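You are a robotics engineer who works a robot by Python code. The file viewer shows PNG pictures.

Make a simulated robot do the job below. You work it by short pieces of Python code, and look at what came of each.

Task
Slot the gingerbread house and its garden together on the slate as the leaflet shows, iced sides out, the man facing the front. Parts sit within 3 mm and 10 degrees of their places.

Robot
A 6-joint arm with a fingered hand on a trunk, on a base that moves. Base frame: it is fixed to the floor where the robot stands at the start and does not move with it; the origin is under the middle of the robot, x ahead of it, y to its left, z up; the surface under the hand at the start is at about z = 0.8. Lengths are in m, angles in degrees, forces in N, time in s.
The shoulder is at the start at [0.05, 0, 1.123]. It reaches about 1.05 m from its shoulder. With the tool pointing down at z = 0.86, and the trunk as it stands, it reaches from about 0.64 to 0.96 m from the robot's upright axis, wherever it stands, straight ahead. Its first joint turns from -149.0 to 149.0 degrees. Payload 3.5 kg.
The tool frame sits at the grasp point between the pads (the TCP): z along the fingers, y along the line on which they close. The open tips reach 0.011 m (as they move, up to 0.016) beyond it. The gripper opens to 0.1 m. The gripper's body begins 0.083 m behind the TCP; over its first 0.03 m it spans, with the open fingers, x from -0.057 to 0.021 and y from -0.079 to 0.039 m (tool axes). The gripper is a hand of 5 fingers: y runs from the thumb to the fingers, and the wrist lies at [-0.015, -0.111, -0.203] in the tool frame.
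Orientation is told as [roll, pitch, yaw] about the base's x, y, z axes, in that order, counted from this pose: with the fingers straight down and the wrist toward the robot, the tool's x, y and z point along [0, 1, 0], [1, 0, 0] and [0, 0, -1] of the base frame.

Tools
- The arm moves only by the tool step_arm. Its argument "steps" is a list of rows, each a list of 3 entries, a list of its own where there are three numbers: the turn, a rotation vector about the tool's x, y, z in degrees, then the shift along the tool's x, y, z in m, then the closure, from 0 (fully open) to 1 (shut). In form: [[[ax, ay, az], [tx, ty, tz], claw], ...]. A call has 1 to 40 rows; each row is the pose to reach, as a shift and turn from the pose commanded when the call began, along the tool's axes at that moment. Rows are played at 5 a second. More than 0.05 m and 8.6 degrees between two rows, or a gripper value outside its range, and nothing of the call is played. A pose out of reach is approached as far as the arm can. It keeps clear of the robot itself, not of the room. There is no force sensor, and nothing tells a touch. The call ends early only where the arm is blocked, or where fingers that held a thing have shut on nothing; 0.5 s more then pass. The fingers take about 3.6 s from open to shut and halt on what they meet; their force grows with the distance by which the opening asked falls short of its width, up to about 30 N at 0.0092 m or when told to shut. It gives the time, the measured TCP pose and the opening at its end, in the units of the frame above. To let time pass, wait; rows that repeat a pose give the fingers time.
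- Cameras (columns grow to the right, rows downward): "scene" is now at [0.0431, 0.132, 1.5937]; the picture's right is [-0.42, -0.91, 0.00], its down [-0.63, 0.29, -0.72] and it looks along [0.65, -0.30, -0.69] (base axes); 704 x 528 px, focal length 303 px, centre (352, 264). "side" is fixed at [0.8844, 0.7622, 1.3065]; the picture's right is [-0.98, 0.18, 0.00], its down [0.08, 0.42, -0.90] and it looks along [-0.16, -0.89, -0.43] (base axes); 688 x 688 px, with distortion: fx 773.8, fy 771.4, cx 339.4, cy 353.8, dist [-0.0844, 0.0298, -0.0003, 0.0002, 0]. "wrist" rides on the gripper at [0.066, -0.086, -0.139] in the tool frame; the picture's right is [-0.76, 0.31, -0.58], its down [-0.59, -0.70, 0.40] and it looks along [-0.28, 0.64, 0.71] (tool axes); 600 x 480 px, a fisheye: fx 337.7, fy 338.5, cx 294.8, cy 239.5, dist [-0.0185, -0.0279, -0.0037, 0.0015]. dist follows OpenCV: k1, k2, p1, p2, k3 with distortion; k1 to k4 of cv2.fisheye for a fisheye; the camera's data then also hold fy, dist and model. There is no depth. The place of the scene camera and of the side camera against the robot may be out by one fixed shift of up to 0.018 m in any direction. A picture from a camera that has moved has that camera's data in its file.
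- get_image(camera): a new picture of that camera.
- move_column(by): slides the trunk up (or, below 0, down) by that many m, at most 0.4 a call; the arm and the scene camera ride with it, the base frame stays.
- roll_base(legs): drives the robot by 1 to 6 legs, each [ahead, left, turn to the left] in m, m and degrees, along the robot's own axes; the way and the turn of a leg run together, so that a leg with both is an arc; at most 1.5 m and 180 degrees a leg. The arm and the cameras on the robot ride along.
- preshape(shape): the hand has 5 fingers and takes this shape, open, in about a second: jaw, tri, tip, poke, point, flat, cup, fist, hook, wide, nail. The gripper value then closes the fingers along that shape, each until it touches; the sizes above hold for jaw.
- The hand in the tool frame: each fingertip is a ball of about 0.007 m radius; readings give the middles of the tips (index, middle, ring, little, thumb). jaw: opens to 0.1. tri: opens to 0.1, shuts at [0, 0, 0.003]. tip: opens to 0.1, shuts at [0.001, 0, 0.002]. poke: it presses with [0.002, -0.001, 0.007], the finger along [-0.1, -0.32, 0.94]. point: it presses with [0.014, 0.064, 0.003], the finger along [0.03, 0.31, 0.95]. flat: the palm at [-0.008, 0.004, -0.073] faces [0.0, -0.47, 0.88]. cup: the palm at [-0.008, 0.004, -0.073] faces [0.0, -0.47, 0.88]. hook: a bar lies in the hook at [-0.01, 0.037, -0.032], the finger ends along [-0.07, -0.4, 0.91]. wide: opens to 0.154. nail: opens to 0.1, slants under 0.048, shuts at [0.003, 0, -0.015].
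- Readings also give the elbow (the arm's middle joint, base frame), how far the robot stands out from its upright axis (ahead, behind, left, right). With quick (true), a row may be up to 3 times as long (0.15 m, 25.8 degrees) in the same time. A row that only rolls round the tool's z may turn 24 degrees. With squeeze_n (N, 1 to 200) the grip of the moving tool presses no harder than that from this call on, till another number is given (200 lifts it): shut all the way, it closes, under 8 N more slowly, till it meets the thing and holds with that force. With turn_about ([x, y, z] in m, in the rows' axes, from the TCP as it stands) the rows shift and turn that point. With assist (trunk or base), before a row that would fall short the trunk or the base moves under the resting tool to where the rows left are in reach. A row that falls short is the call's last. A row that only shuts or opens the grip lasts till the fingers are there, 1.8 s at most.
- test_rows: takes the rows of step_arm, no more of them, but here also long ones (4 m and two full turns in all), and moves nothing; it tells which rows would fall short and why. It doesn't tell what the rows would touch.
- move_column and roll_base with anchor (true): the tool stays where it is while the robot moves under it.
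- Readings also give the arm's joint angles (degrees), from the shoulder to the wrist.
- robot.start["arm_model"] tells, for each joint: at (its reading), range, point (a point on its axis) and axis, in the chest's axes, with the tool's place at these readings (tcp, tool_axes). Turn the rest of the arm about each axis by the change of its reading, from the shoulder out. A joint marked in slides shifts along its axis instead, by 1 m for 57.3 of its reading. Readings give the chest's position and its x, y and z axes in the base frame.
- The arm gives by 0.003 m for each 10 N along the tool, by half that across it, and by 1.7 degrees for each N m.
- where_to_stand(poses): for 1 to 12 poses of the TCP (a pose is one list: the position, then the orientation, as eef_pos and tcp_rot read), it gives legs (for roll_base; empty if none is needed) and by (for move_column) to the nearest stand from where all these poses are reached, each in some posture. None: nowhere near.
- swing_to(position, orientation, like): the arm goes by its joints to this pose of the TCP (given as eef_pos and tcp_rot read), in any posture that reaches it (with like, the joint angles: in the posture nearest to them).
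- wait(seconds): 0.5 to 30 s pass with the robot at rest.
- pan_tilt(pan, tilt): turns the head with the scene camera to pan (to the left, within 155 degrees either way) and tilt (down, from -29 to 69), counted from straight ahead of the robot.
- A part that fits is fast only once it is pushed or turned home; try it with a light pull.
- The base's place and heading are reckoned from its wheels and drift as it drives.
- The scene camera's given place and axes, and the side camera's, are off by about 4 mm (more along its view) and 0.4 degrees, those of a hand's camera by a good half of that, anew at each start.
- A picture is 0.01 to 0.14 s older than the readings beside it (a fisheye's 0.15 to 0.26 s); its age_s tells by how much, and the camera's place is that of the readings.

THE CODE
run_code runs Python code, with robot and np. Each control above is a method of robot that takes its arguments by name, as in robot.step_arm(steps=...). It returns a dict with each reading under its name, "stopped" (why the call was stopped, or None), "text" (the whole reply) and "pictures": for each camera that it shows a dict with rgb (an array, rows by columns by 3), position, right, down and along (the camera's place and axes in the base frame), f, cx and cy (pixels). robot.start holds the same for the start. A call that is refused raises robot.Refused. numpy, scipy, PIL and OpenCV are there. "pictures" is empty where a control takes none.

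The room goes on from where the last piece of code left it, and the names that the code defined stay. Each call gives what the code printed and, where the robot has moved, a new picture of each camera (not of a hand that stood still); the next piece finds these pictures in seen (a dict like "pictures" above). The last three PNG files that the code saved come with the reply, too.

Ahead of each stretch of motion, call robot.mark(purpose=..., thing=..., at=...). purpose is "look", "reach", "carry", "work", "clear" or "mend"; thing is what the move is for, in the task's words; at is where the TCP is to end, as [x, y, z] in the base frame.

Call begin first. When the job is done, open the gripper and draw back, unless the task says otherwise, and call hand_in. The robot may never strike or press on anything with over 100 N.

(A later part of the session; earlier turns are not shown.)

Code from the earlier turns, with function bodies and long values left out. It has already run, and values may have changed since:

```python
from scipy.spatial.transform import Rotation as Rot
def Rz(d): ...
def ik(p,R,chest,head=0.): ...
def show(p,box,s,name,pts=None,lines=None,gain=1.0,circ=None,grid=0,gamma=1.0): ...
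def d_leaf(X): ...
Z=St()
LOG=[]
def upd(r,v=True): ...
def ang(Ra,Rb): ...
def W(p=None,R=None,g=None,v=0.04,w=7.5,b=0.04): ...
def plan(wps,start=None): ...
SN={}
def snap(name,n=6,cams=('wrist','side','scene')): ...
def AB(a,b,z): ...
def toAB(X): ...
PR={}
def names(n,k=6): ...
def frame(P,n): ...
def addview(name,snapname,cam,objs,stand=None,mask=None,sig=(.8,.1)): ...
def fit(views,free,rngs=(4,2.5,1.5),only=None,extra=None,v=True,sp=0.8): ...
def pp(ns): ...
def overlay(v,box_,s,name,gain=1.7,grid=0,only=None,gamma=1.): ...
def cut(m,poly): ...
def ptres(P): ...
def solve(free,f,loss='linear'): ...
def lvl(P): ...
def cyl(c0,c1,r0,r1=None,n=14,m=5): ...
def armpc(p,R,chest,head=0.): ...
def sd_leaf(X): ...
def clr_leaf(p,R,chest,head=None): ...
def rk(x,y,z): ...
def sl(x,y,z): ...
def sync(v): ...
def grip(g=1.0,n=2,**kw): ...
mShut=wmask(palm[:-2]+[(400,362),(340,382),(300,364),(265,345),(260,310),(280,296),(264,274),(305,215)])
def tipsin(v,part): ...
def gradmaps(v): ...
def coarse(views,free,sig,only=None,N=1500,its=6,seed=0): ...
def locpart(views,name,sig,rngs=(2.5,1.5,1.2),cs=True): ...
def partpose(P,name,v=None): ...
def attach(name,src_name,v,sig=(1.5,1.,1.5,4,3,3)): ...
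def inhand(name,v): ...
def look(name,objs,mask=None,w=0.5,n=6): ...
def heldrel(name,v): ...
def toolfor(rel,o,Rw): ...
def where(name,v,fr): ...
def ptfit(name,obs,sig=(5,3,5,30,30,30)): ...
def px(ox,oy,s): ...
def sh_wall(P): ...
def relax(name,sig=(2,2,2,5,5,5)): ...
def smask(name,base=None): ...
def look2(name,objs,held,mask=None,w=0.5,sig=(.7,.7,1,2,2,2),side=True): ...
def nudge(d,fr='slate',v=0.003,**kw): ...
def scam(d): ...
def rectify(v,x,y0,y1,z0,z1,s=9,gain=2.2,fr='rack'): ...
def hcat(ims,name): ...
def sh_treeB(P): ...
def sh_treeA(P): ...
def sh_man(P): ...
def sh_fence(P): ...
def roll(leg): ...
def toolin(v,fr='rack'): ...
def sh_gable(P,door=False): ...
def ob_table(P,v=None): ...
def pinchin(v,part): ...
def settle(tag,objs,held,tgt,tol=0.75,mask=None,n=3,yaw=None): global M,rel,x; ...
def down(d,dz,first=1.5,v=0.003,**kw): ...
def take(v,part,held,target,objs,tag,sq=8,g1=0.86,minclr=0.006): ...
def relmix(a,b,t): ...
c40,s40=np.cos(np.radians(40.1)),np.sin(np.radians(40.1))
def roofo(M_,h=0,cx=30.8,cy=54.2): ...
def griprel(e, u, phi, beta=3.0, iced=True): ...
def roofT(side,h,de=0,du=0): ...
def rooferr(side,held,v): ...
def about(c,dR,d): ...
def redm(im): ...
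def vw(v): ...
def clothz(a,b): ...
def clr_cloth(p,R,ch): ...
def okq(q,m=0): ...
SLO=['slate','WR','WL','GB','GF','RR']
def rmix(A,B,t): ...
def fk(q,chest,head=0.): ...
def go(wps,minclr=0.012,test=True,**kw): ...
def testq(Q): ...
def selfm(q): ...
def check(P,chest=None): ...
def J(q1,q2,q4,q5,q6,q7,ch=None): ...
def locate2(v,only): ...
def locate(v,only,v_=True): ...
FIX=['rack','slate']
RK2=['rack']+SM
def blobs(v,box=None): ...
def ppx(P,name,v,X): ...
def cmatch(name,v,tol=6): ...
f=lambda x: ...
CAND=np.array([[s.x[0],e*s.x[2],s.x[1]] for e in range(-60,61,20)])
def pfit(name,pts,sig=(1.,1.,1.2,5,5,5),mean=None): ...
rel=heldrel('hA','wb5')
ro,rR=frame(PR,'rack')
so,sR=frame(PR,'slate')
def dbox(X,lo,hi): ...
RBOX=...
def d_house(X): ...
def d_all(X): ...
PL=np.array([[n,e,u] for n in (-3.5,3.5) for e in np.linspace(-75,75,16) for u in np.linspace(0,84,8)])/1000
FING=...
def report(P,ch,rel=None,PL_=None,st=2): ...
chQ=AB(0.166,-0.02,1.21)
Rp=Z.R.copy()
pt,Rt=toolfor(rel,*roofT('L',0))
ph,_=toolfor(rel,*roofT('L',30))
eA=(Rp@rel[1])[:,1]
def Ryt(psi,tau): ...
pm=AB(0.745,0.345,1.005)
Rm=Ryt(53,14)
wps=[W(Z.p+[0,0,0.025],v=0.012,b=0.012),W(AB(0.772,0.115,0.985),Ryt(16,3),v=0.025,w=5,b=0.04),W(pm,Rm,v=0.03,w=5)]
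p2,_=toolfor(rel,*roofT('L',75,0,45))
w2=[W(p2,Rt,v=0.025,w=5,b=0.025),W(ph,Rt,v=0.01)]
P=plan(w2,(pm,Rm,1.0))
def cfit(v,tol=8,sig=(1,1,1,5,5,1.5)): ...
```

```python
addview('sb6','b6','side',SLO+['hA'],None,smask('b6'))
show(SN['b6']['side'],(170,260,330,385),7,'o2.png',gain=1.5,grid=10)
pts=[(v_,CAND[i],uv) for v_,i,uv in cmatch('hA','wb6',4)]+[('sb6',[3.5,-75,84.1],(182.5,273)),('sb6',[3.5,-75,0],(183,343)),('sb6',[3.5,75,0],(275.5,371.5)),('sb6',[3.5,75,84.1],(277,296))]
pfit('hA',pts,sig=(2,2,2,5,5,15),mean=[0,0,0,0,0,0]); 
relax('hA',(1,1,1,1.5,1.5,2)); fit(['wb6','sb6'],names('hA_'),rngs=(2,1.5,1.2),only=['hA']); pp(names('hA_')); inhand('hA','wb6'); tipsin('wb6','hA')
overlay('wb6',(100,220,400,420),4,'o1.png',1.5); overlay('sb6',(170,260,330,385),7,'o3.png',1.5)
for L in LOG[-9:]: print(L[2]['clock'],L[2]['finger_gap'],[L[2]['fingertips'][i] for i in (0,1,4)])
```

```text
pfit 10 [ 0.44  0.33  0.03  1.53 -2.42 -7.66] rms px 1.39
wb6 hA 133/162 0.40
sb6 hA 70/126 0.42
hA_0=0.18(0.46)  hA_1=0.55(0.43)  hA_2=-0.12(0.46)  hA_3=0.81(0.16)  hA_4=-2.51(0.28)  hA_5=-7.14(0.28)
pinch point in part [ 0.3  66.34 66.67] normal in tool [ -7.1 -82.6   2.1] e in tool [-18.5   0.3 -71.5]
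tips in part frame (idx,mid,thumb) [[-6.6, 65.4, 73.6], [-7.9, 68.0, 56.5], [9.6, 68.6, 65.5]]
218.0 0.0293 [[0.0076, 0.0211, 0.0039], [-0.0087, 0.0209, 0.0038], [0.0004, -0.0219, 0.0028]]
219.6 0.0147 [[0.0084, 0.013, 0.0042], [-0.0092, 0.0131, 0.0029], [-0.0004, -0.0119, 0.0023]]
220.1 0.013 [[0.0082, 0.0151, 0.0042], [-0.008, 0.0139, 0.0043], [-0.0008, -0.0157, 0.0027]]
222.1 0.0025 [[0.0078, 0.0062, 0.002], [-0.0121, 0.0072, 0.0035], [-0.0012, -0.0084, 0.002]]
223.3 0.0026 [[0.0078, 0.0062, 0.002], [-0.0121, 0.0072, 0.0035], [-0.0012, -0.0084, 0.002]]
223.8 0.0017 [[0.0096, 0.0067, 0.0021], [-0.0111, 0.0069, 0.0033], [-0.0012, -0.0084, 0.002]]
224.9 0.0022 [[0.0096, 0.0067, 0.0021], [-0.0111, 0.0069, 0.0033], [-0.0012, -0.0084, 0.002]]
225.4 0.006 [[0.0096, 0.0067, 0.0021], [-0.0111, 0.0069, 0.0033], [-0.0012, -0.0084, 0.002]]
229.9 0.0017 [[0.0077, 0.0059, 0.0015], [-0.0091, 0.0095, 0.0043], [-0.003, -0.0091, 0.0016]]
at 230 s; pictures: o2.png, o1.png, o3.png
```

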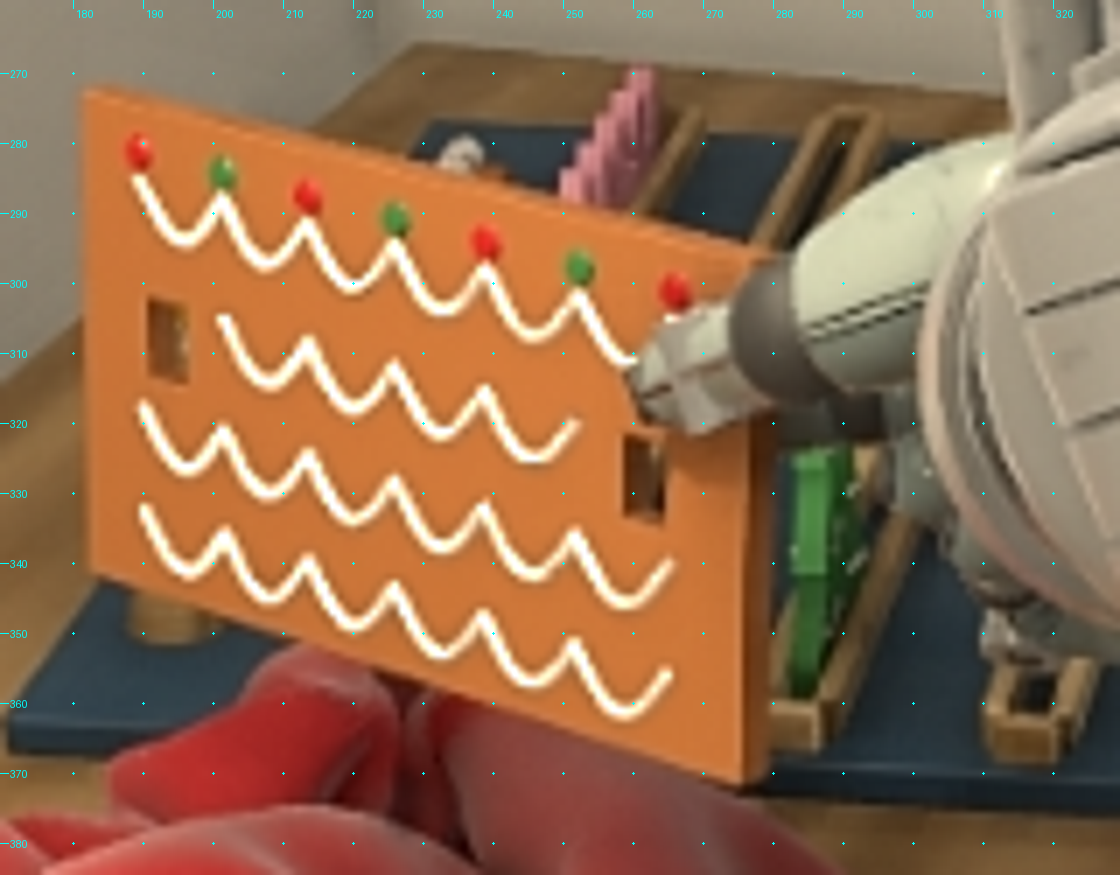

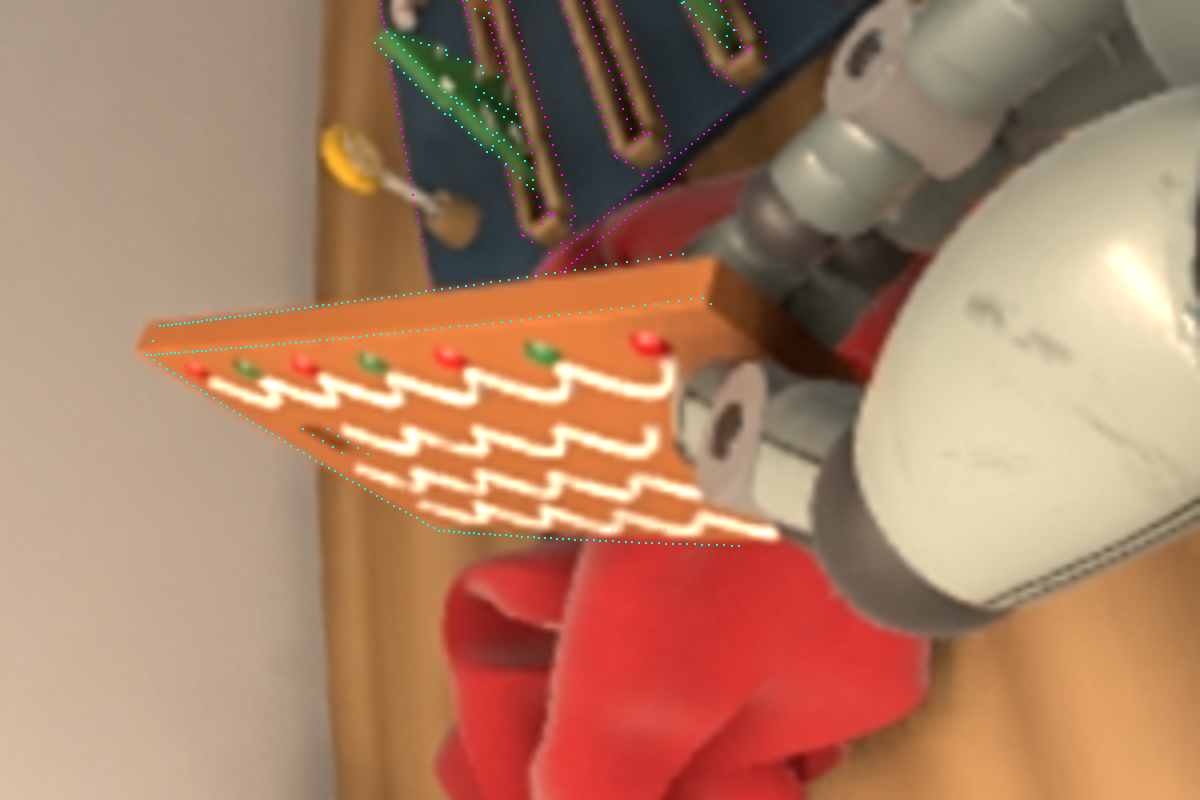

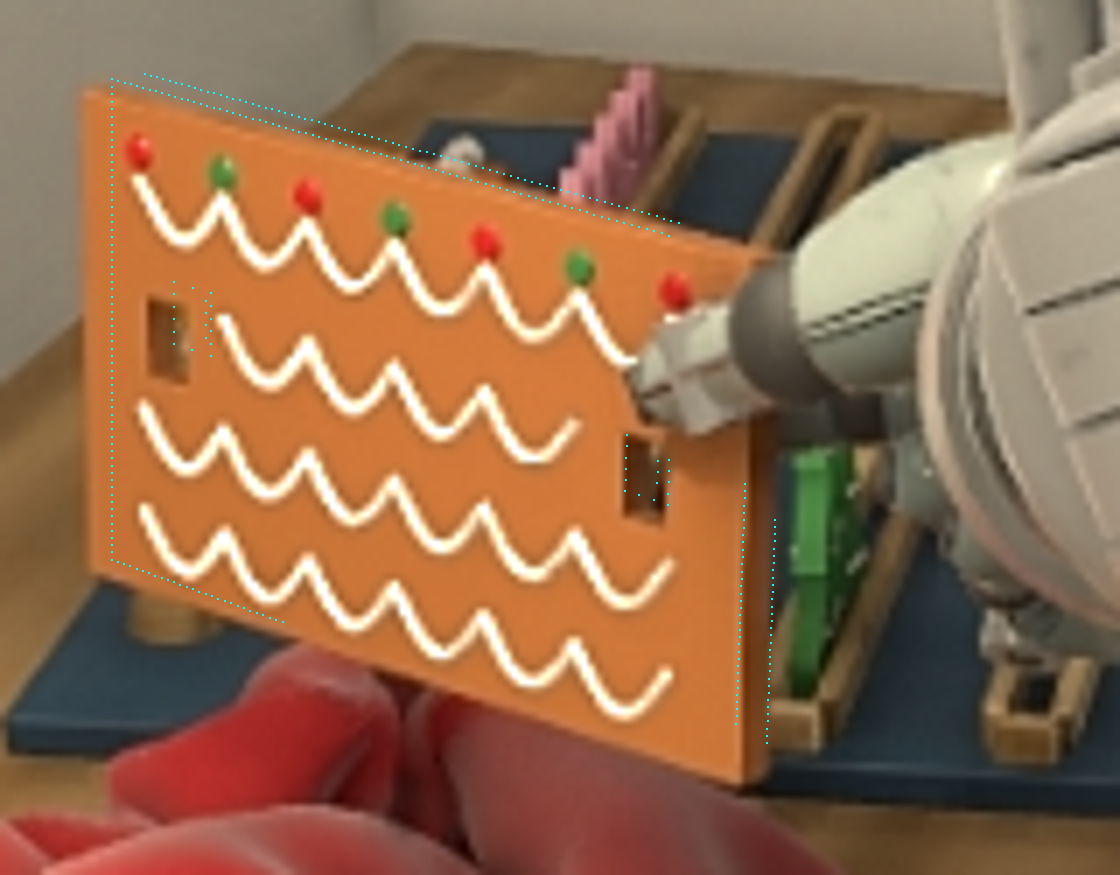

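```python
grip(1.0,1,squeeze_n=14)
look('b7',RK2+SLO+['hA'],w=0)
addview('sb7','b7','side',SLO+['hA'],None,smask('b7'))
def cfit2(tag,tol=8,extra=[]):
    for t in (tol,3): pfit('hA',[(v_,CAND[i],uv) for v in ('w'+tag,'s'+tag) for v_,i,uv in cmatch('hA',v,t)]+extra,sig=(1,1,1,5,5,4),mean=[0,0,0,PR['hA_3'],PR['hA_4'],PR['hA_5']])
cfit2('b7')
def coarseA(tag,sig=(.3,.3,.3,1.5,.5,4)):
    relax('hA',(1,1,1,1.5,1.5,2)); coarse(['w'+tag,'s'+tag],names('hA_'),sig,['hA']); relax('hA',(1,1,1,1.5,1.5,2))
    fit(['w'+tag,'s'+tag],names('hA_')+names('v'+tag+'_'),rngs=(2,1.5,1.2)); pp(names('hA_')); inhand('hA','w'+tag); tipsin('w'+tag,'hA')
coarseA('b7')
overlay('wb7',(100,220,400,420),4,'o1.png',1.5); overlay('sb7',(170,260,330,385),7,'o3.png',1.5)
```

```text
t 230.7 stopped None pos [0.8224, 0.0022, 1.0043] [69.4, 15.0, -140.9] gap 0.0024 q [-10.6, 76.3, 0.0, 1.5, -64.0, -89.1, -165.1] chest [0.2384, 0.1236, 1.211] err mm [ 1.4  4.4 -0.7] deg [-0.23  0.2   0.17]
[[0.0074, 0.0049, 0.0023], [-0.0088, 0.0086, 0.0049], [-0.0227, -0.0191, -0.0554], [-0.0325, -0.0177, -0.0625], [-0.0028, -0.0095, 0.002]]
gap 0.0024 [[0.0074, 0.0049, 0.0023], [-0.0088, 0.0086, 0.0049], [-0.0028, -0.0095, 0.002]]
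coarse 0.71 -> 0.73 [-0.4 -0.2 -1. ]
wb7 rack 592/690 0.16|slate 48/48 0.08
vb7_0=-2.45(0.46)  vb7_1=-3.34(0.31)  vb7_2=0.08(0.42)  vb7_3=0.17(0.05)  vb7_4=-0.05(0.10)  vb7_5=-0.15(0.03)
pfit 5 [ -1.38  -0.87  -0.34   5.    -3.72 -13.13] rms px 0.3
pfit 12 [ -1.25  -0.19   0.09   3.51  -4.05 -15.34] rms px 0.39
coarse 0.67 -> 0.68 [-0.1 -0.  -0.  -0.   0.  -0.3]
wb7 rack 604/706 0.20|treeA 48/56 0.32|treeB 48/56 0.43|man 22/30 0.46|fence 28/31 0.28|slate 49/49 0.13|WL 2/2 0.28|GB 57/57 0.27|RR 78/78 0.24|hA 151/165 0.34
sb7 slate 523/524 0.15|WR 108/113 0.42|WL 167/173 0.34|GB 126/130 0.18|GF 122/124 0.14|RR 144/144 0.12|hA 128/133 0.24
hA_0=-1.20(0.26)  hA_1=-0.36(0.35)  hA_2=-0.27(0.46)  hA_3=3.50(0.11)  hA_4=-4.08(0.14)  hA_5=-14.98(0.17)
pinch point in part [-0.93 65.84 67.75] normal in tool [-14.9 -75.   -0.9] e in tool [-16.4   5.2 -72.7]
tips in part frame (idx,mid,thumb) [[-7.6, 64.9, 73.6], [-7.0, 67.3, 57.0], [9.0, 66.7, 67.8]]
at 231 s; pictures: scene, wrist, side, o1.png, o3.png
```

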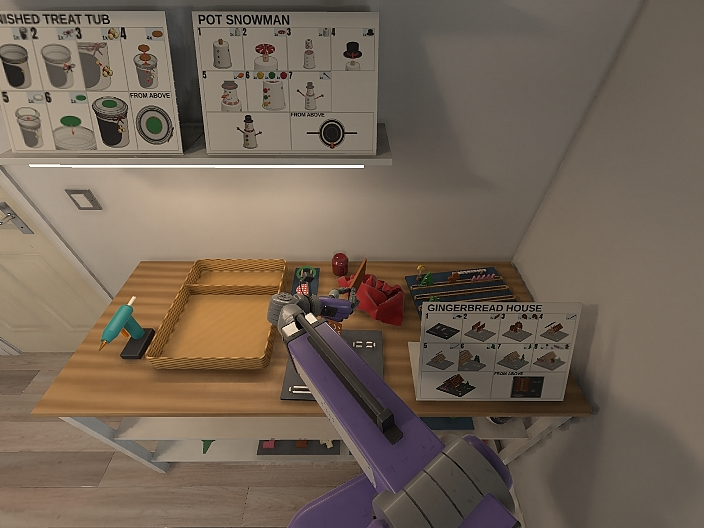

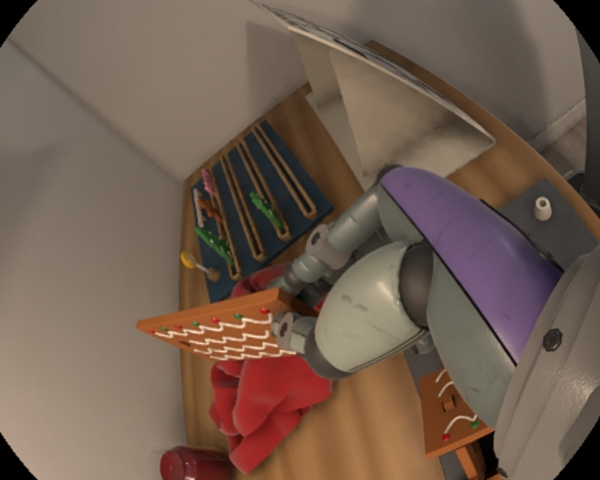

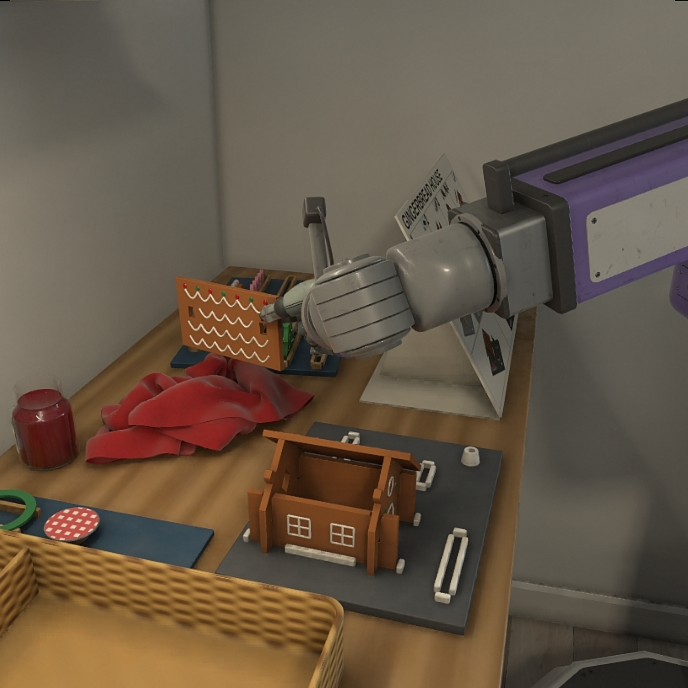

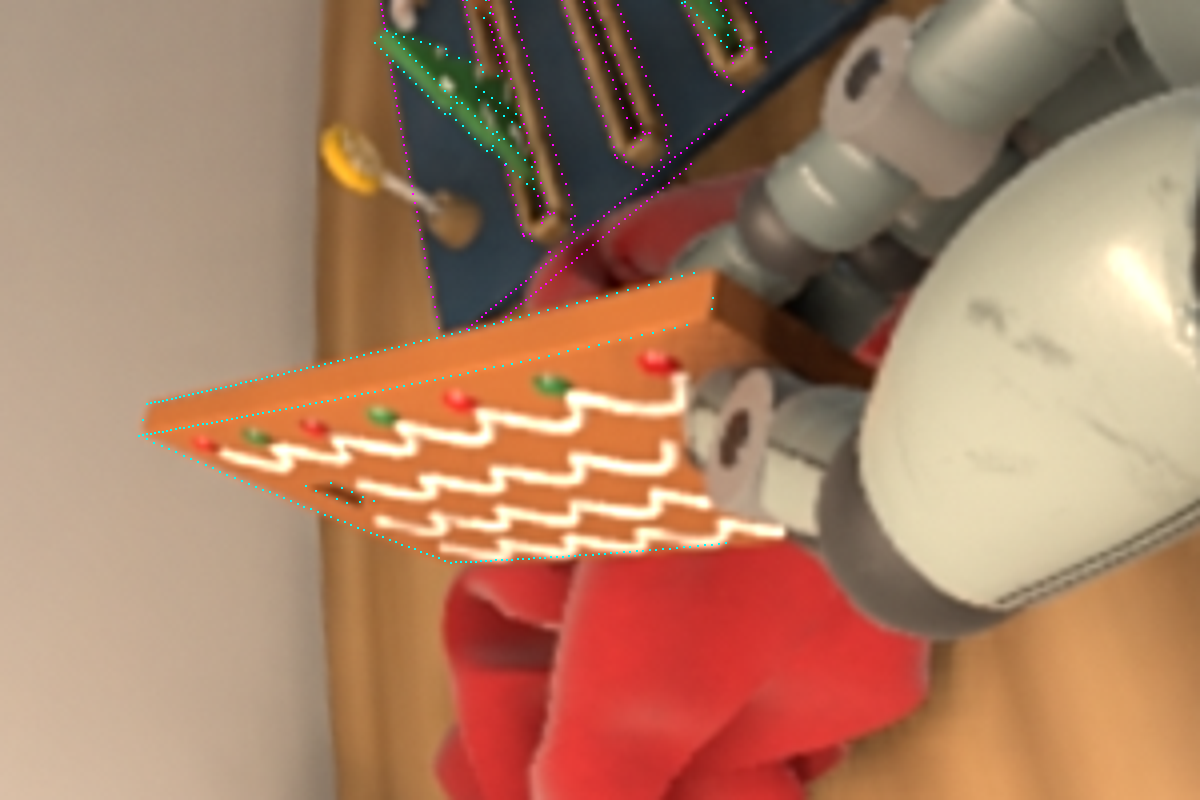

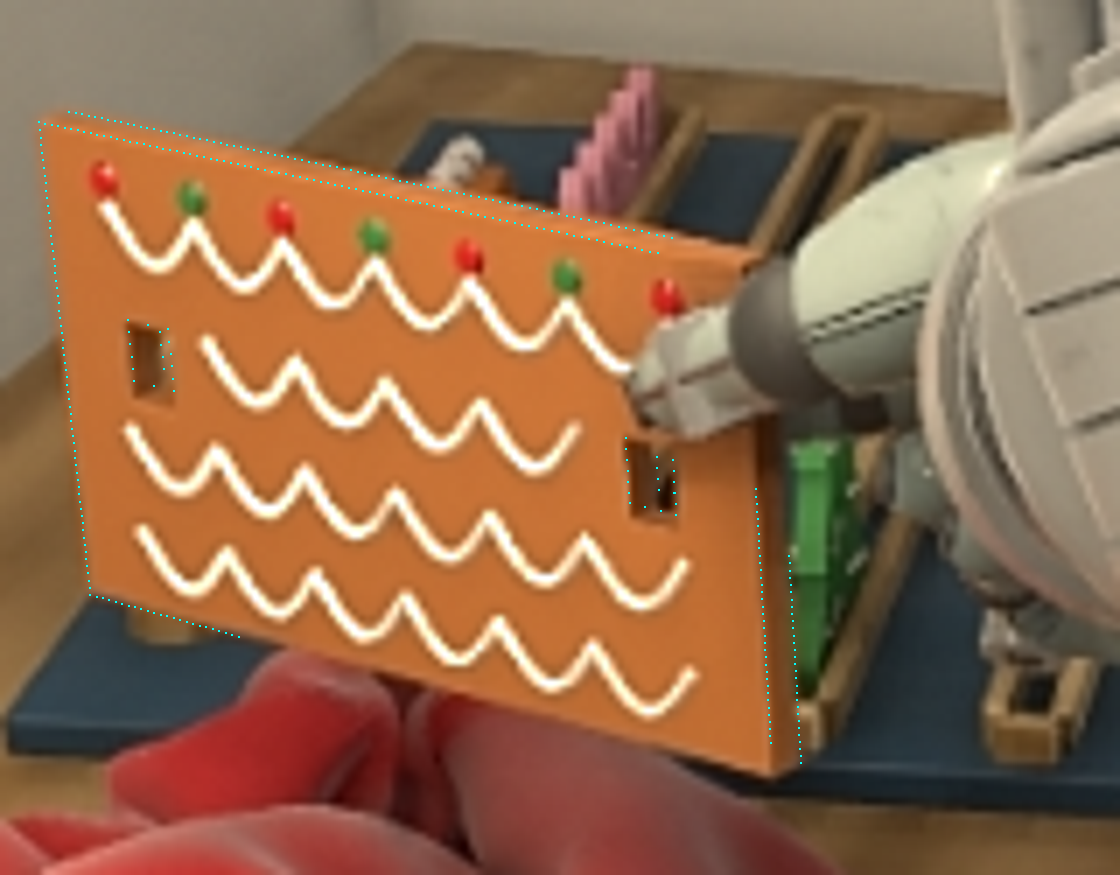

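```python
for L in LOG:
    t=np.array(L[2]['fingertips'])*1000
    if L[2]['finger_gap']<0.0095: print(L[2]['clock'],L[2].get('shape'),L[2]['tcp_rot'],'gap',round(L[2]['finger_gap']*1000,1),np.round(t[[0,1,4]],1).tolist(),'ring',np.round(t[2],1))
im=robot.get_image(camera='side'); print(im['clock'] if 'clock' in im else im['text'][:100])
```

```text
22.9 tri [0.1, 12.8, -16.9] gap 5.9 [[8.0, 10.1, 3.3], [-10.4, 8.8, 4.1], [0.7, -8.2, 1.8]] ring [-22.7 -19.3 -48.1]
25.5 tri [-0.4, 10.7, -48.4] gap 0.3 [[8.8, 6.8, 1.5], [-9.0, 4.1, 4.5], [1.3, -3.8, 2.8]] ring [-23.8 -17.  -40.4]
31.9 tri [0.0, 13.0, -16.8] gap 7.9 [[7.6, 9.5, 1.6], [-8.3, 5.8, 4.1], [0.3, -11.5, 3.3]] ring [-22.4 -19.1 -50.1]
32.9 tri [0.0, 13.0, -16.8] gap 7.8 [[7.6, 9.5, 1.6], [-8.2, 7.4, 4.6], [0.3, -11.5, 3.3]] ring [-23.1 -19.  -55.4]
33.4 tri [0.0, 13.0, -16.8] gap 7.8 [[7.6, 9.5, 1.6], [-8.2, 7.4, 4.6], [0.3, -11.5, 3.3]] ring [-23.1 -19.  -55.4]
35.1 tri [3.0, 6.8, -16.6] gap 6.0 [[6.9, 11.1, 3.1], [-8.9, 5.0, 4.3], [2.4, -9.9, 2.3]] ring [-23.1 -19.  -55.4]
36.1 tri [3.0, 6.8, -16.6] gap 6.3 [[8.0, 9.8, 3.0], [-8.8, 5.0, 4.5], [-0.2, -9.4, 3.7]] ring [-23.1 -19.  -55.4]
38.1 tri [3.0, 6.8, -16.6] gap 5.8 [[7.2, 10.2, 2.7], [-9.3, 6.4, 4.4], [-0.2, -9.4, 3.7]] ring [-23.1 -19.  -55.4]
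45.4 tri [3.3, -2.1, -103.5] gap 5.7 [[7.2, 10.2, 2.7], [-9.3, 6.4, 4.4], [-0.2, -9.4, 3.7]] ring [-23.1 -19.  -55.4]
45.9 tri [3.3, -2.1, -103.5] gap 5.7 [[7.2, 10.2, 2.7], [-9.3, 6.4, 4.4], [-0.2, -9.4, 3.7]] ring [-23.1 -19.  -55.4]
47.1 tri [4.4, -2.0, -104.6] gap 5.7 [[7.2, 10.2, 2.7], [-9.3, 6.4, 4.4], [-0.2, -9.4, 3.7]] ring [-23.1 -19.  -55.4]
47.6 tri [4.4, -2.0, -104.5] gap 5.7 [[7.2, 10.2, 2.7], [-9.3, 6.4, 4.4], [-0.2, -9.4, 3.7]] ring [-23.1 -19.  -55.4]
48.4 tri [4.4, -2.0, -104.5] gap 5.7 [[7.2, 10.2, 2.7], [-9.3, 6.4, 4.4], [-0.2, -9.4, 3.7]] ring [-23.1 -19.  -55.4]
48.9 tri [4.4, -2.0, -104.5] gap 5.7 [[7.2, 10.2, 2.7], [-9.3, 6.4, 4.4], [-0.2, -9.4, 3.7]] ring [-23.1 -19.  -55.4]
50.3 tri [4.4, -2.0, -104.5] gap 5.7 [[7.2, 10.2, 2.7], [-9.3, 6.4, 4.4], [-0.2, -9.4, 3.7]] ring [-23.1 -19.  -55.4]
92.2 tri [78.0, 89.6, -127.7] gap 4.0 [[8.9, 6.4, 2.1], [-9.2, 7.3, 4.2], [-0.1, -12.4, 1.9]] ring [-23.3 -19.3 -49.6]
93.3 tri [103.7, 89.7, -102.3] gap 3.8 [[8.9, 6.4, 2.1], [-9.2, 7.3, 4.2], [-0.1, -12.4, 1.9]] ring [-23.  -19.9 -55.4]
98.2 tri [74.7, 89.8, -131.1] gap 3.8 [[9.6, 7.8, 1.6], [-8.1, 7.9, 3.3], [-0.4, -10.7, 2.8]] ring [-23.9 -19.2 -49.1]
102.9 tri [-0.8, -0.3, 154.3] gap 2.2 [[7.6, 6.5, 2.2], [-8.9, 8.1, 3.6], [-0.6, -10.2, 2.8]] ring [-23.  -19.7 -55. ]
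103.4 tri [-0.5, -0.2, 154.2] gap 2.2 [[7.6, 6.5, 2.2], [-8.9, 8.1, 3.6], [-0.6, -10.2, 2.8]] ring [-23.  -19.7 -55. ]
108.8 tri [-1.4, 2.3, 61.7] gap 7.5 [[7.6, 6.5, 2.2], [-9.0, 6.7, 4.8], [-0.1, -9.6, 1.6]] ring [-23.  -19.7 -55. ]
109.3 tri [-1.4, 2.3, 61.7] gap 7.5 [[7.6, 6.5, 2.2], [-9.0, 6.7, 4.8], [-0.1, -9.6, 1.6]] ring [-23.  -19.7 -55. ]
110.4 tri [-2.0, 0.4, 62.7] gap 6.3 [[7.6, 6.5, 2.2], [-9.0, 6.7, 4.8], [-0.1, -11.0, 2.4]] ring [-23.  -19.7 -55. ]
110.9 tri [-2.0, 0.4, 62.7] gap 5.9 [[7.6, 6.5, 2.2], [-7.7, 6.9, 4.8], [-0.1, -11.0, 2.4]] ring [-23.  -19.7 -55. ]
111.4 tri [-1.7, 2.4, 62.6] gap 5.9 [[7.6, 6.5, 2.2], [-7.7, 6.9, 4.8], [-0.1, -11.0, 2.4]] ring [-23.  -19.7 -55. ]
111.9 tri [-1.6, 2.5, 62.6] gap 5.9 [[7.6, 6.5, 2.2], [-7.7, 6.9, 4.8], [-0.1, -11.0, 2.4]] ring [-23.  -19.7 -55. ]
113.2 tri [-1.7, 2.4, 62.6] gap 5.7 [[7.6, 6.5, 2.2], [-7.7, 6.9, 4.8], [-0.9, -11.4, 2.7]] ring [-23.  -19.7 -55. ]
113.9 tri [-1.7, 2.4, 62.6] gap 7.0 [[7.6, 6.5, 2.2], [-8.8, 6.9, 2.8], [-0.9, -11.4, 2.7]] ring [-23.  -19.7 -55. ]
115.6 tri [-3.3, 3.6, 62.0] gap 2.5 [[7.6, 6.5, 2.2], [-8.8, 6.9, 2.8], [-0.9, -11.4, 2.7]] ring [-23.  -19.7 -55. ]
116.1 tri [-3.3, 3.6, 62.0] gap 2.3 [[7.6, 6.5, 2.2], [-8.8, 6.9, 2.8], [-0.9, -11.4, 2.7]] ring [-23.  -19.7 -55. ]
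127.8 tri [-0.3, 3.1, -16.5] gap 4.9 [[8.4, 6.5, 2.7], [-9.0, 7.6, 2.9], [0.3, -10.7, 1.7]] ring [-23.2 -18.8 -48.8]
129.3 tri [-0.3, 3.1, -16.5] gap 4.8 [[8.4, 6.5, 2.7], [-7.7, 6.9, 3.6], [0.3, -10.7, 1.7]] ring [-22.1 -20.1 -54.5]
135.5 tri [0.4, 2.0, -27.2] gap 4.5 [[8.4, 6.5, 2.7], [-10.6, 6.7, 3.6], [0.3, -10.7, 1.7]] ring [-22.1 -20.1 -54.5]
136.0 tri [0.4, 2.0, -27.2] gap 4.5 [[8.4, 6.5, 2.7], [-10.6, 6.7, 3.6], [0.3, -10.7, 1.7]] ring [-22.1 -20.1 -54.5]
137.3 tri [0.9, 2.7, -27.0] gap 4.5 [[8.4, 6.5, 2.7], [-8.9, 7.0, 3.8], [0.3, -10.7, 1.7]] ring [-22.1 -20.1 -54.5]
137.8 tri [0.9, 2.7, -27.0] gap 4.5 [[8.4, 6.5, 2.7], [-8.9, 7.0, 3.8], [0.3, -10.7, 1.7]] ring [-22.1 -20.1 -54.5]
139.7 tri [0.8, 2.9, -27.8] gap 4.5 [[8.4, 6.5, 2.7], [-8.9, 7.0, 3.8], [0.3, -10.7, 1.7]] ring [-22.1 -20.1 -54.5]
140.2 tri [0.8, 2.9, -27.8] gap 4.5 [[8.4, 6.5, 2.7], [-8.9, 7.0, 3.8], [0.3, -10.7, 1.7]] ring [-22.1 -20.1 -54.5]
142.5 tri [0.8, 2.9, -27.7] gap 8.7 [[8.4, 6.5, 2.7], [-8.8, 7.4, 2.7], [0.3, -10.7, 1.7]] ring [-22.1 -20.1 -54.5]
155.5 tri [-0.1, 2.8, -16.7] gap 5.3 [[8.7, 7.8, 1.6], [-9.9, 8.0, 3.5], [0.1, -9.5, 2.1]] ring [-23.3 -18.5 -50.3]
163.7 tri [-0.1, 3.1, 152.5] gap 2.0 [[9.2, 6.5, 2.1], [-8.3, 8.2, 4.5], [-0.3, -9.8, 2.9]] ring [-22.9 -18.7 -55.1]
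164.2 tri [-0.1, 3.1, 152.5] gap 2.0 [[9.2, 6.5, 2.1], [-8.3, 8.2, 4.5], [-0.3, -9.8, 2.9]] ring [-22.9 -18.7 -55.1]
165.6 tri [-0.5, 2.2, 150.5] gap 2.4 [[9.2, 6.5, 2.1], [-8.6, 6.3, 2.8], [1.0, -9.6, 2.4]] ring [-22.9 -18.7 -55.1]
166.1 tri [-0.5, 2.2, 150.5] gap 2.1 [[9.2, 6.5, 2.1], [-9.6, 7.3, 2.1], [1.0, -9.6, 2.4]] ring [-22.9 -18.7 -55.1]
168.2 tri [0.5, 2.7, 152.2] gap 3.6 [[9.0, 7.9, 2.4], [-9.6, 7.3, 2.1], [0.0, -9.7, 3.6]] ring [-22.9 -18.7 -55.1]
168.7 tri [0.5, 2.7, 152.2] gap 3.8 [[9.0, 7.9, 2.4], [-9.6, 7.3, 2.1], [0.0, -9.7, 3.6]] ring [-22.9 -18.7 -55.1]
170.9 tri [0.5, 2.7, 152.9] gap 3.8 [[9.4, 7.1, 1.5], [-9.6, 7.3, 2.1], [0.0, -9.7, 3.6]] ring [-22.9 -18.7 -55.1]
185.9 tri [-0.4, 2.4, 163.1] gap 2.6 [[8.9, 7.3, 2.0], [-8.3, 7.8, 3.5], [0.4, -9.1, 3.0]] ring [-23.  -19.3 -48.7]
194.7 tri [-1.2, 51.7, 62.3] gap 2.6 [[8.1, 7.9, 1.9], [-8.3, 7.8, 3.5], [0.1, -9.4, 2.7]] ring [-23.5 -18.9 -54.7]
195.2 tri [-1.2, 51.7, 62.3] gap 0.7 [[8.5, 6.2, 1.8], [-8.3, 7.8, 3.5], [0.1, -9.4, 2.7]] ring [-23.5 -18.9 -54.7]
196.6 tri [-2.0, 53.0, 61.1] gap 0.9 [[8.5, 6.2, 1.8], [-8.3, 7.8, 3.5], [-0.7, -10.2, 3.0]] ring [-23.5 -18.9 -54.7]
197.1 tri [-2.0, 53.0, 61.1] gap 1.0 [[8.5, 6.2, 1.8], [-8.3, 7.8, 3.5], [-0.7, -10.2, 3.0]] ring [-23.5 -18.9 -54.7]
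198.9 tri [-3.3, 53.6, 59.3] gap 0.3 [[8.5, 6.2, 1.8], [-8.5, 7.0, 3.1], [1.2, -10.7, 4.0]] ring [-23.5 -18.9 -54.7]
199.4 tri [-3.3, 53.6, 59.3] gap 0.3 [[8.5, 6.2, 1.8], [-8.5, 7.0, 3.1], [1.2, -10.7, 4.0]] ring [-23.5 -18.9 -54.7]
201.1 tri [-3.5, 55.0, 58.6] gap 3.9 [[8.7, 6.3, 1.6], [-10.1, 7.1, 2.0], [0.1, -9.6, 3.0]] ring [-23.5 -18.9 -54.7]
201.6 tri [-3.5, 55.0, 58.6] gap 4.1 [[8.7, 6.3, 1.6], [-10.1, 7.1, 2.0], [0.1, -9.6, 3.0]] ring [-23.5 -18.9 -54.7]
222.1 tri [69.4, 1.2, 166.2] gap 2.5 [[7.8, 6.2, 2.0], [-12.1, 7.2, 3.5], [-1.2, -8.4, 2.0]] ring [-23.2 -18.8 -51.2]
223.3 tri [69.2, 1.2, 166.2] gap 2.6 [[7.8, 6.2, 2.0], [-12.1, 7.2, 3.5], [-1.2, -8.4, 2.0]] ring [-22.7 -19.1 -55.4]
223.8 tri [69.2, 1.2, 166.1] gap 1.7 [[9.6, 6.7, 2.1], [-11.1, 6.9, 3.3], [-1.2, -8.4, 2.0]] ring [-22.7 -19.1 -55.4]
224.9 tri [69.1, 1.3, 166.0] gap 2.2 [[9.6, 6.7, 2.1], [-11.1, 6.9, 3.3], [-1.2, -8.4, 2.0]] ring [-22.7 -19.1 -55.4]
225.4 tri [69.1, 1.3, 166.0] gap 6.0 [[9.6, 6.7, 2.1], [-11.1, 6.9, 3.3], [-1.2, -8.4, 2.0]] ring [-22.7 -19.1 -55.4]
229.9 tri [69.4, 15.0, -140.9] gap 1.7 [[7.7, 5.9, 1.5], [-9.1, 9.5, 4.3], [-3.0, -9.1, 1.6]] ring [-22.7 -19.1 -55.4]
230.7 tri [69.4, 15.0, -140.9] gap 2.4 [[7.4, 4.9, 2.3], [-8.8, 8.6, 4.9], [-2.8, -9.5, 2.0]] ring [-22.7 -19.1 -55.4]
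taken
at 231 s; pictures: none, as the robot has not moved
```

```python
def lookA(tag,w=0.5,tol=8):
    look(tag,RK2+SLO+['hA'],w=w); addview('s'+tag,tag,'side',SLO+['hA'],None,smask(tag)); cfit2(tag,tol); coarseA(tag,(.3,.3,.3,1,.5,2))
lookA('b8')
overlay('wb8',(100,220,400,420),4,'o1.png',1.5); overlay('sb8',(160,260,330,385),6,'o3.png',1.5)
```

```text
gap 0.0028 [[0.0074, 0.0049, 0.0023], [-0.0088, 0.0086, 0.0049], [-0.0028, -0.0095, 0.002]]
coarse 0.71 -> 0.73 [-0.4 -0.1 -0.9]
wb8 rack 597/707 0.16|slate 48/48 0.09
vb8_0=-2.46(0.44)  vb8_1=-3.34(0.31)  vb8_2=0.06(0.40)  vb8_3=0.18(0.05)  vb8_4=-0.05(0.09)  vb8_5=-0.15(0.03)
pfit 13 [ -0.46   0.09   0.05   0.86  -5.04 -15.05] rms px 0.43
pfit 13 [ -0.41   0.14   0.03   0.72  -5.04 -15.45] rms px 0.43
coarse 0.64 -> 0.68 [0.1 0.1 0.  1.1 0.1 3.4]
wb8 rack 593/702 0.20|treeA 48/56 0.36|treeB 47/56 0.42|man 23/30 0.34|fence 28/31 0.33|slate 49/49 0.18|WL 2/2 0.29|GB 57/57 0.25|RR 78/78 0.24|hA 146/161 0.29
sb8 slate 523/524 0.15|WR 108/113 0.42|WL 167/173 0.33|GB 124/130 0.17|GF 121/124 0.15|RR 144/144 0.11|hA 123/127 0.24
hA_0=-0.99(0.25)  hA_1=0.09(0.35)  hA_2=0.49(0.46)  hA_3=1.79(0.11)  hA_4=-4.89(0.13)  hA_5=-12.11(0.16)
pinch point in part [-0.41 66.6  67.89] normal in tool [-12.2 -77.8   0.8] e in tool [-15.9   2.6 -73.8]
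tips in part frame (idx,mid,thumb) [[-6.8, 65.5, 74.0], [-6.9, 67.6, 57.3], [9.5, 67.9, 67.5]]
at 231 s; pictures: scene, wrist, side, o1.png, o3.png
```

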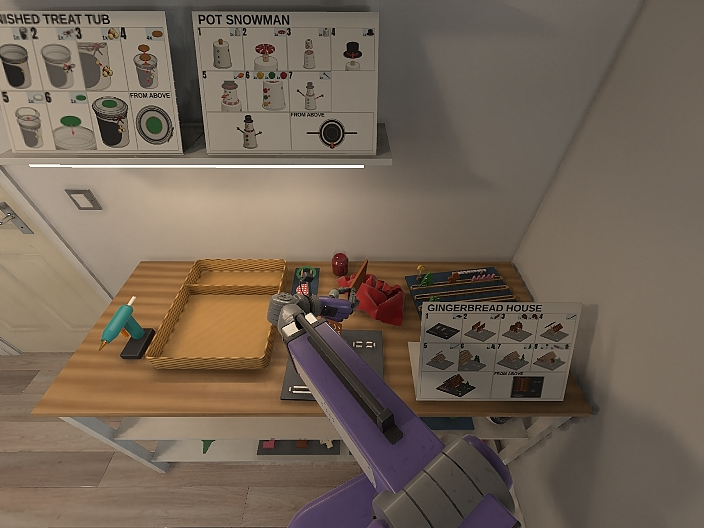

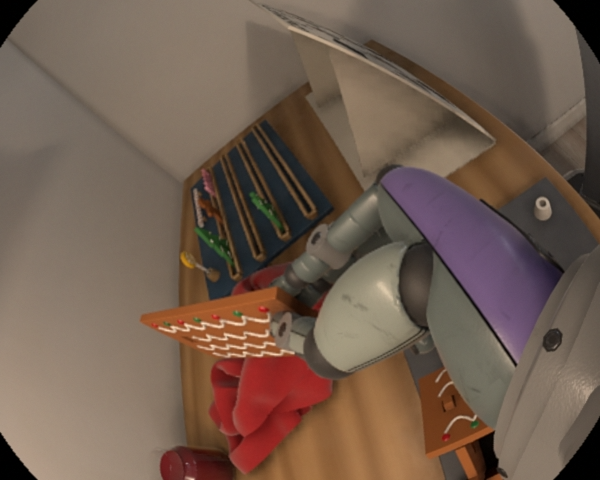

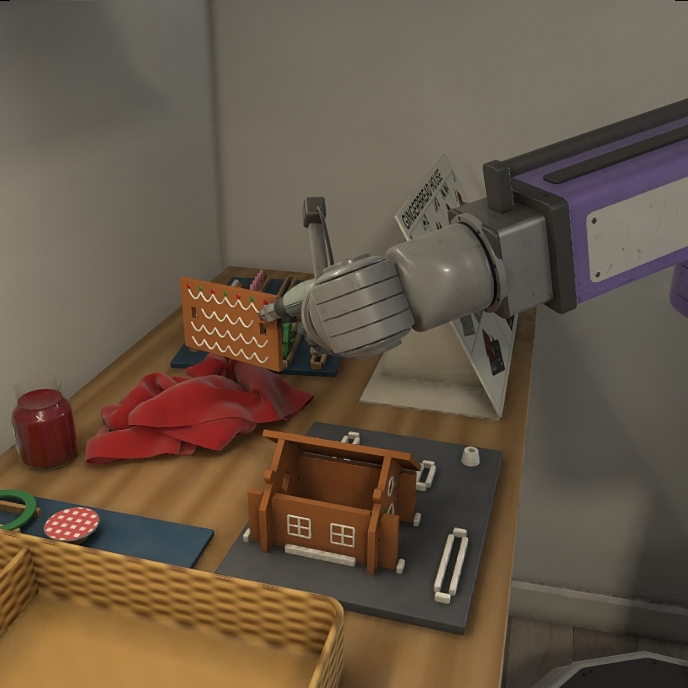

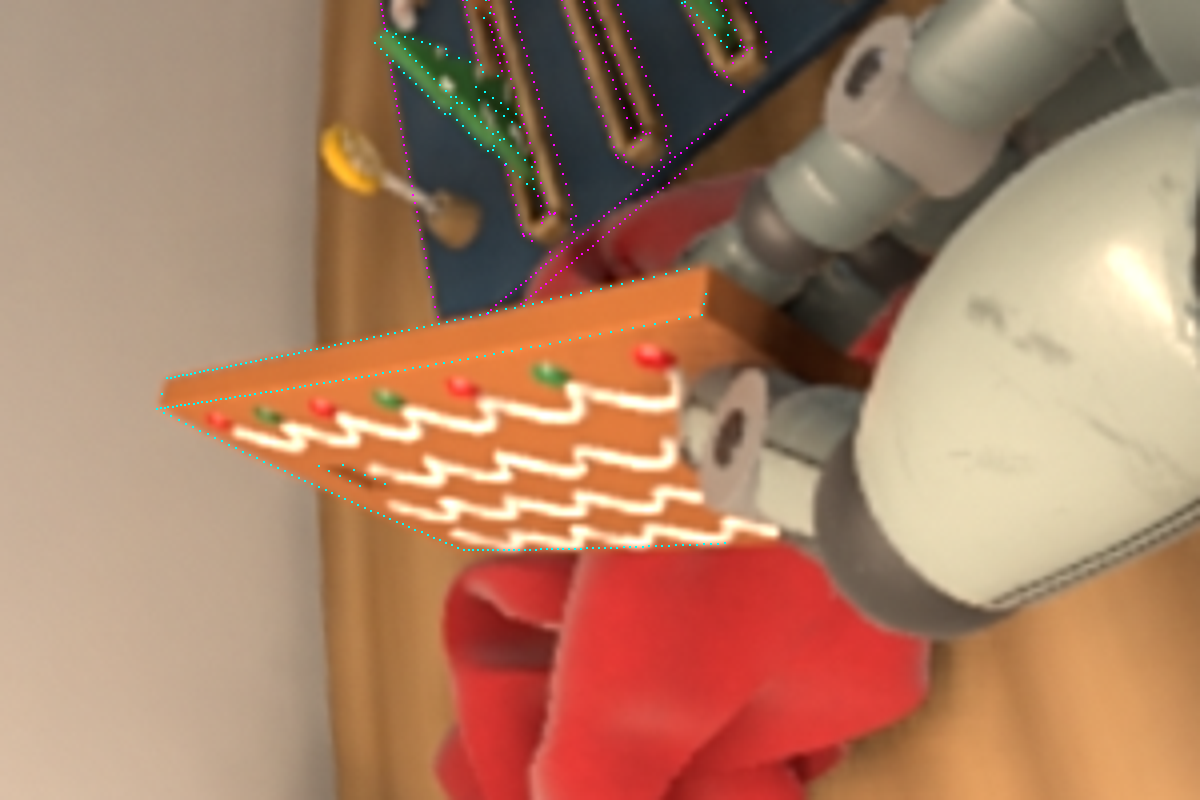

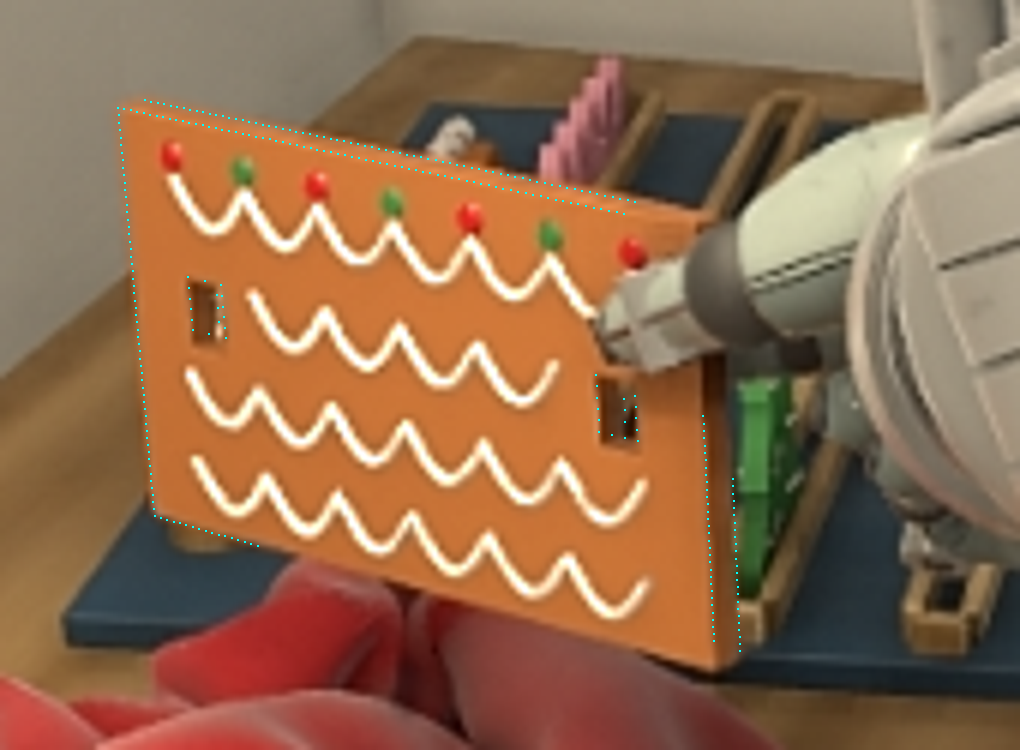

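```python
chQ=AB(0.167,-0.005,1.21)
d=Rz(-Z.head)@(chQ-Z.chest); print(d)
r=robot.roll_base(legs=[[float(d[0]),float(d[1]),0]],anchor=True); upd(r); print(r['robot x, y, heading'],toAB(Z.chest)); print(r['text'][-60:]); print(r['fingertips'])
snap('b9'); addview('wb9','b9','wrist',RK2+SLO+['hA'],None,mShut); locate2('wb9',FIX)
addview('sb9','b9','side',SLO+['hA'],None,smask('b9'))
overlay('wb9',(100,220,400,420),4,'o1.png',1.5); overlay('sb9',(160,260,330,385),6,'o3.png',1.5,10)
```

```text
[-0.0878 -0.1993 -0.001 ]
t 236.1 stopped None pos [0.8234, -0.003, 1.0054] [69.4, 15.0, -141.0] gap 0.0013 q [-26.8, 79.4, 0.0, 9.8, -60.0, -104.6, -160.4] chest [0.1504, -0.0799, 1.2106] err mm [ 2.4 -0.8  0.4] deg [-0.23  0.2   0.07]
[0.1519, -0.081, -0.4] [ 0.1701 -0.0089  1.2106]
.0013], [0.0008, 0.0013, 1.0]]
head pan, tilt: [-24.9, 44.0]
[[0.0078, 0.0057, 0.0017], [-0.0075, 0.0059, 0.003], [-0.0227, -0.0191, -0.0554], [-0.0325, -0.0177, -0.0625], [0.0002, -0.0097, 0.0031]]
coarse 0.58 -> 0.72 [-0.8  1.2 -0.4 -0.2]
wb9 rack 596/701 0.17|slate 49/49 0.05
vb9_0=-1.27(0.46)  vb9_1=0.06(0.31)  vb9_2=-0.82(0.41)  vb9_3=0.11(0.05)  vb9_4=-0.01(0.10)  vb9_5=-0.11(0.03)
at 236 s; pictures: scene, wrist, side, o1.png, o3.png
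```

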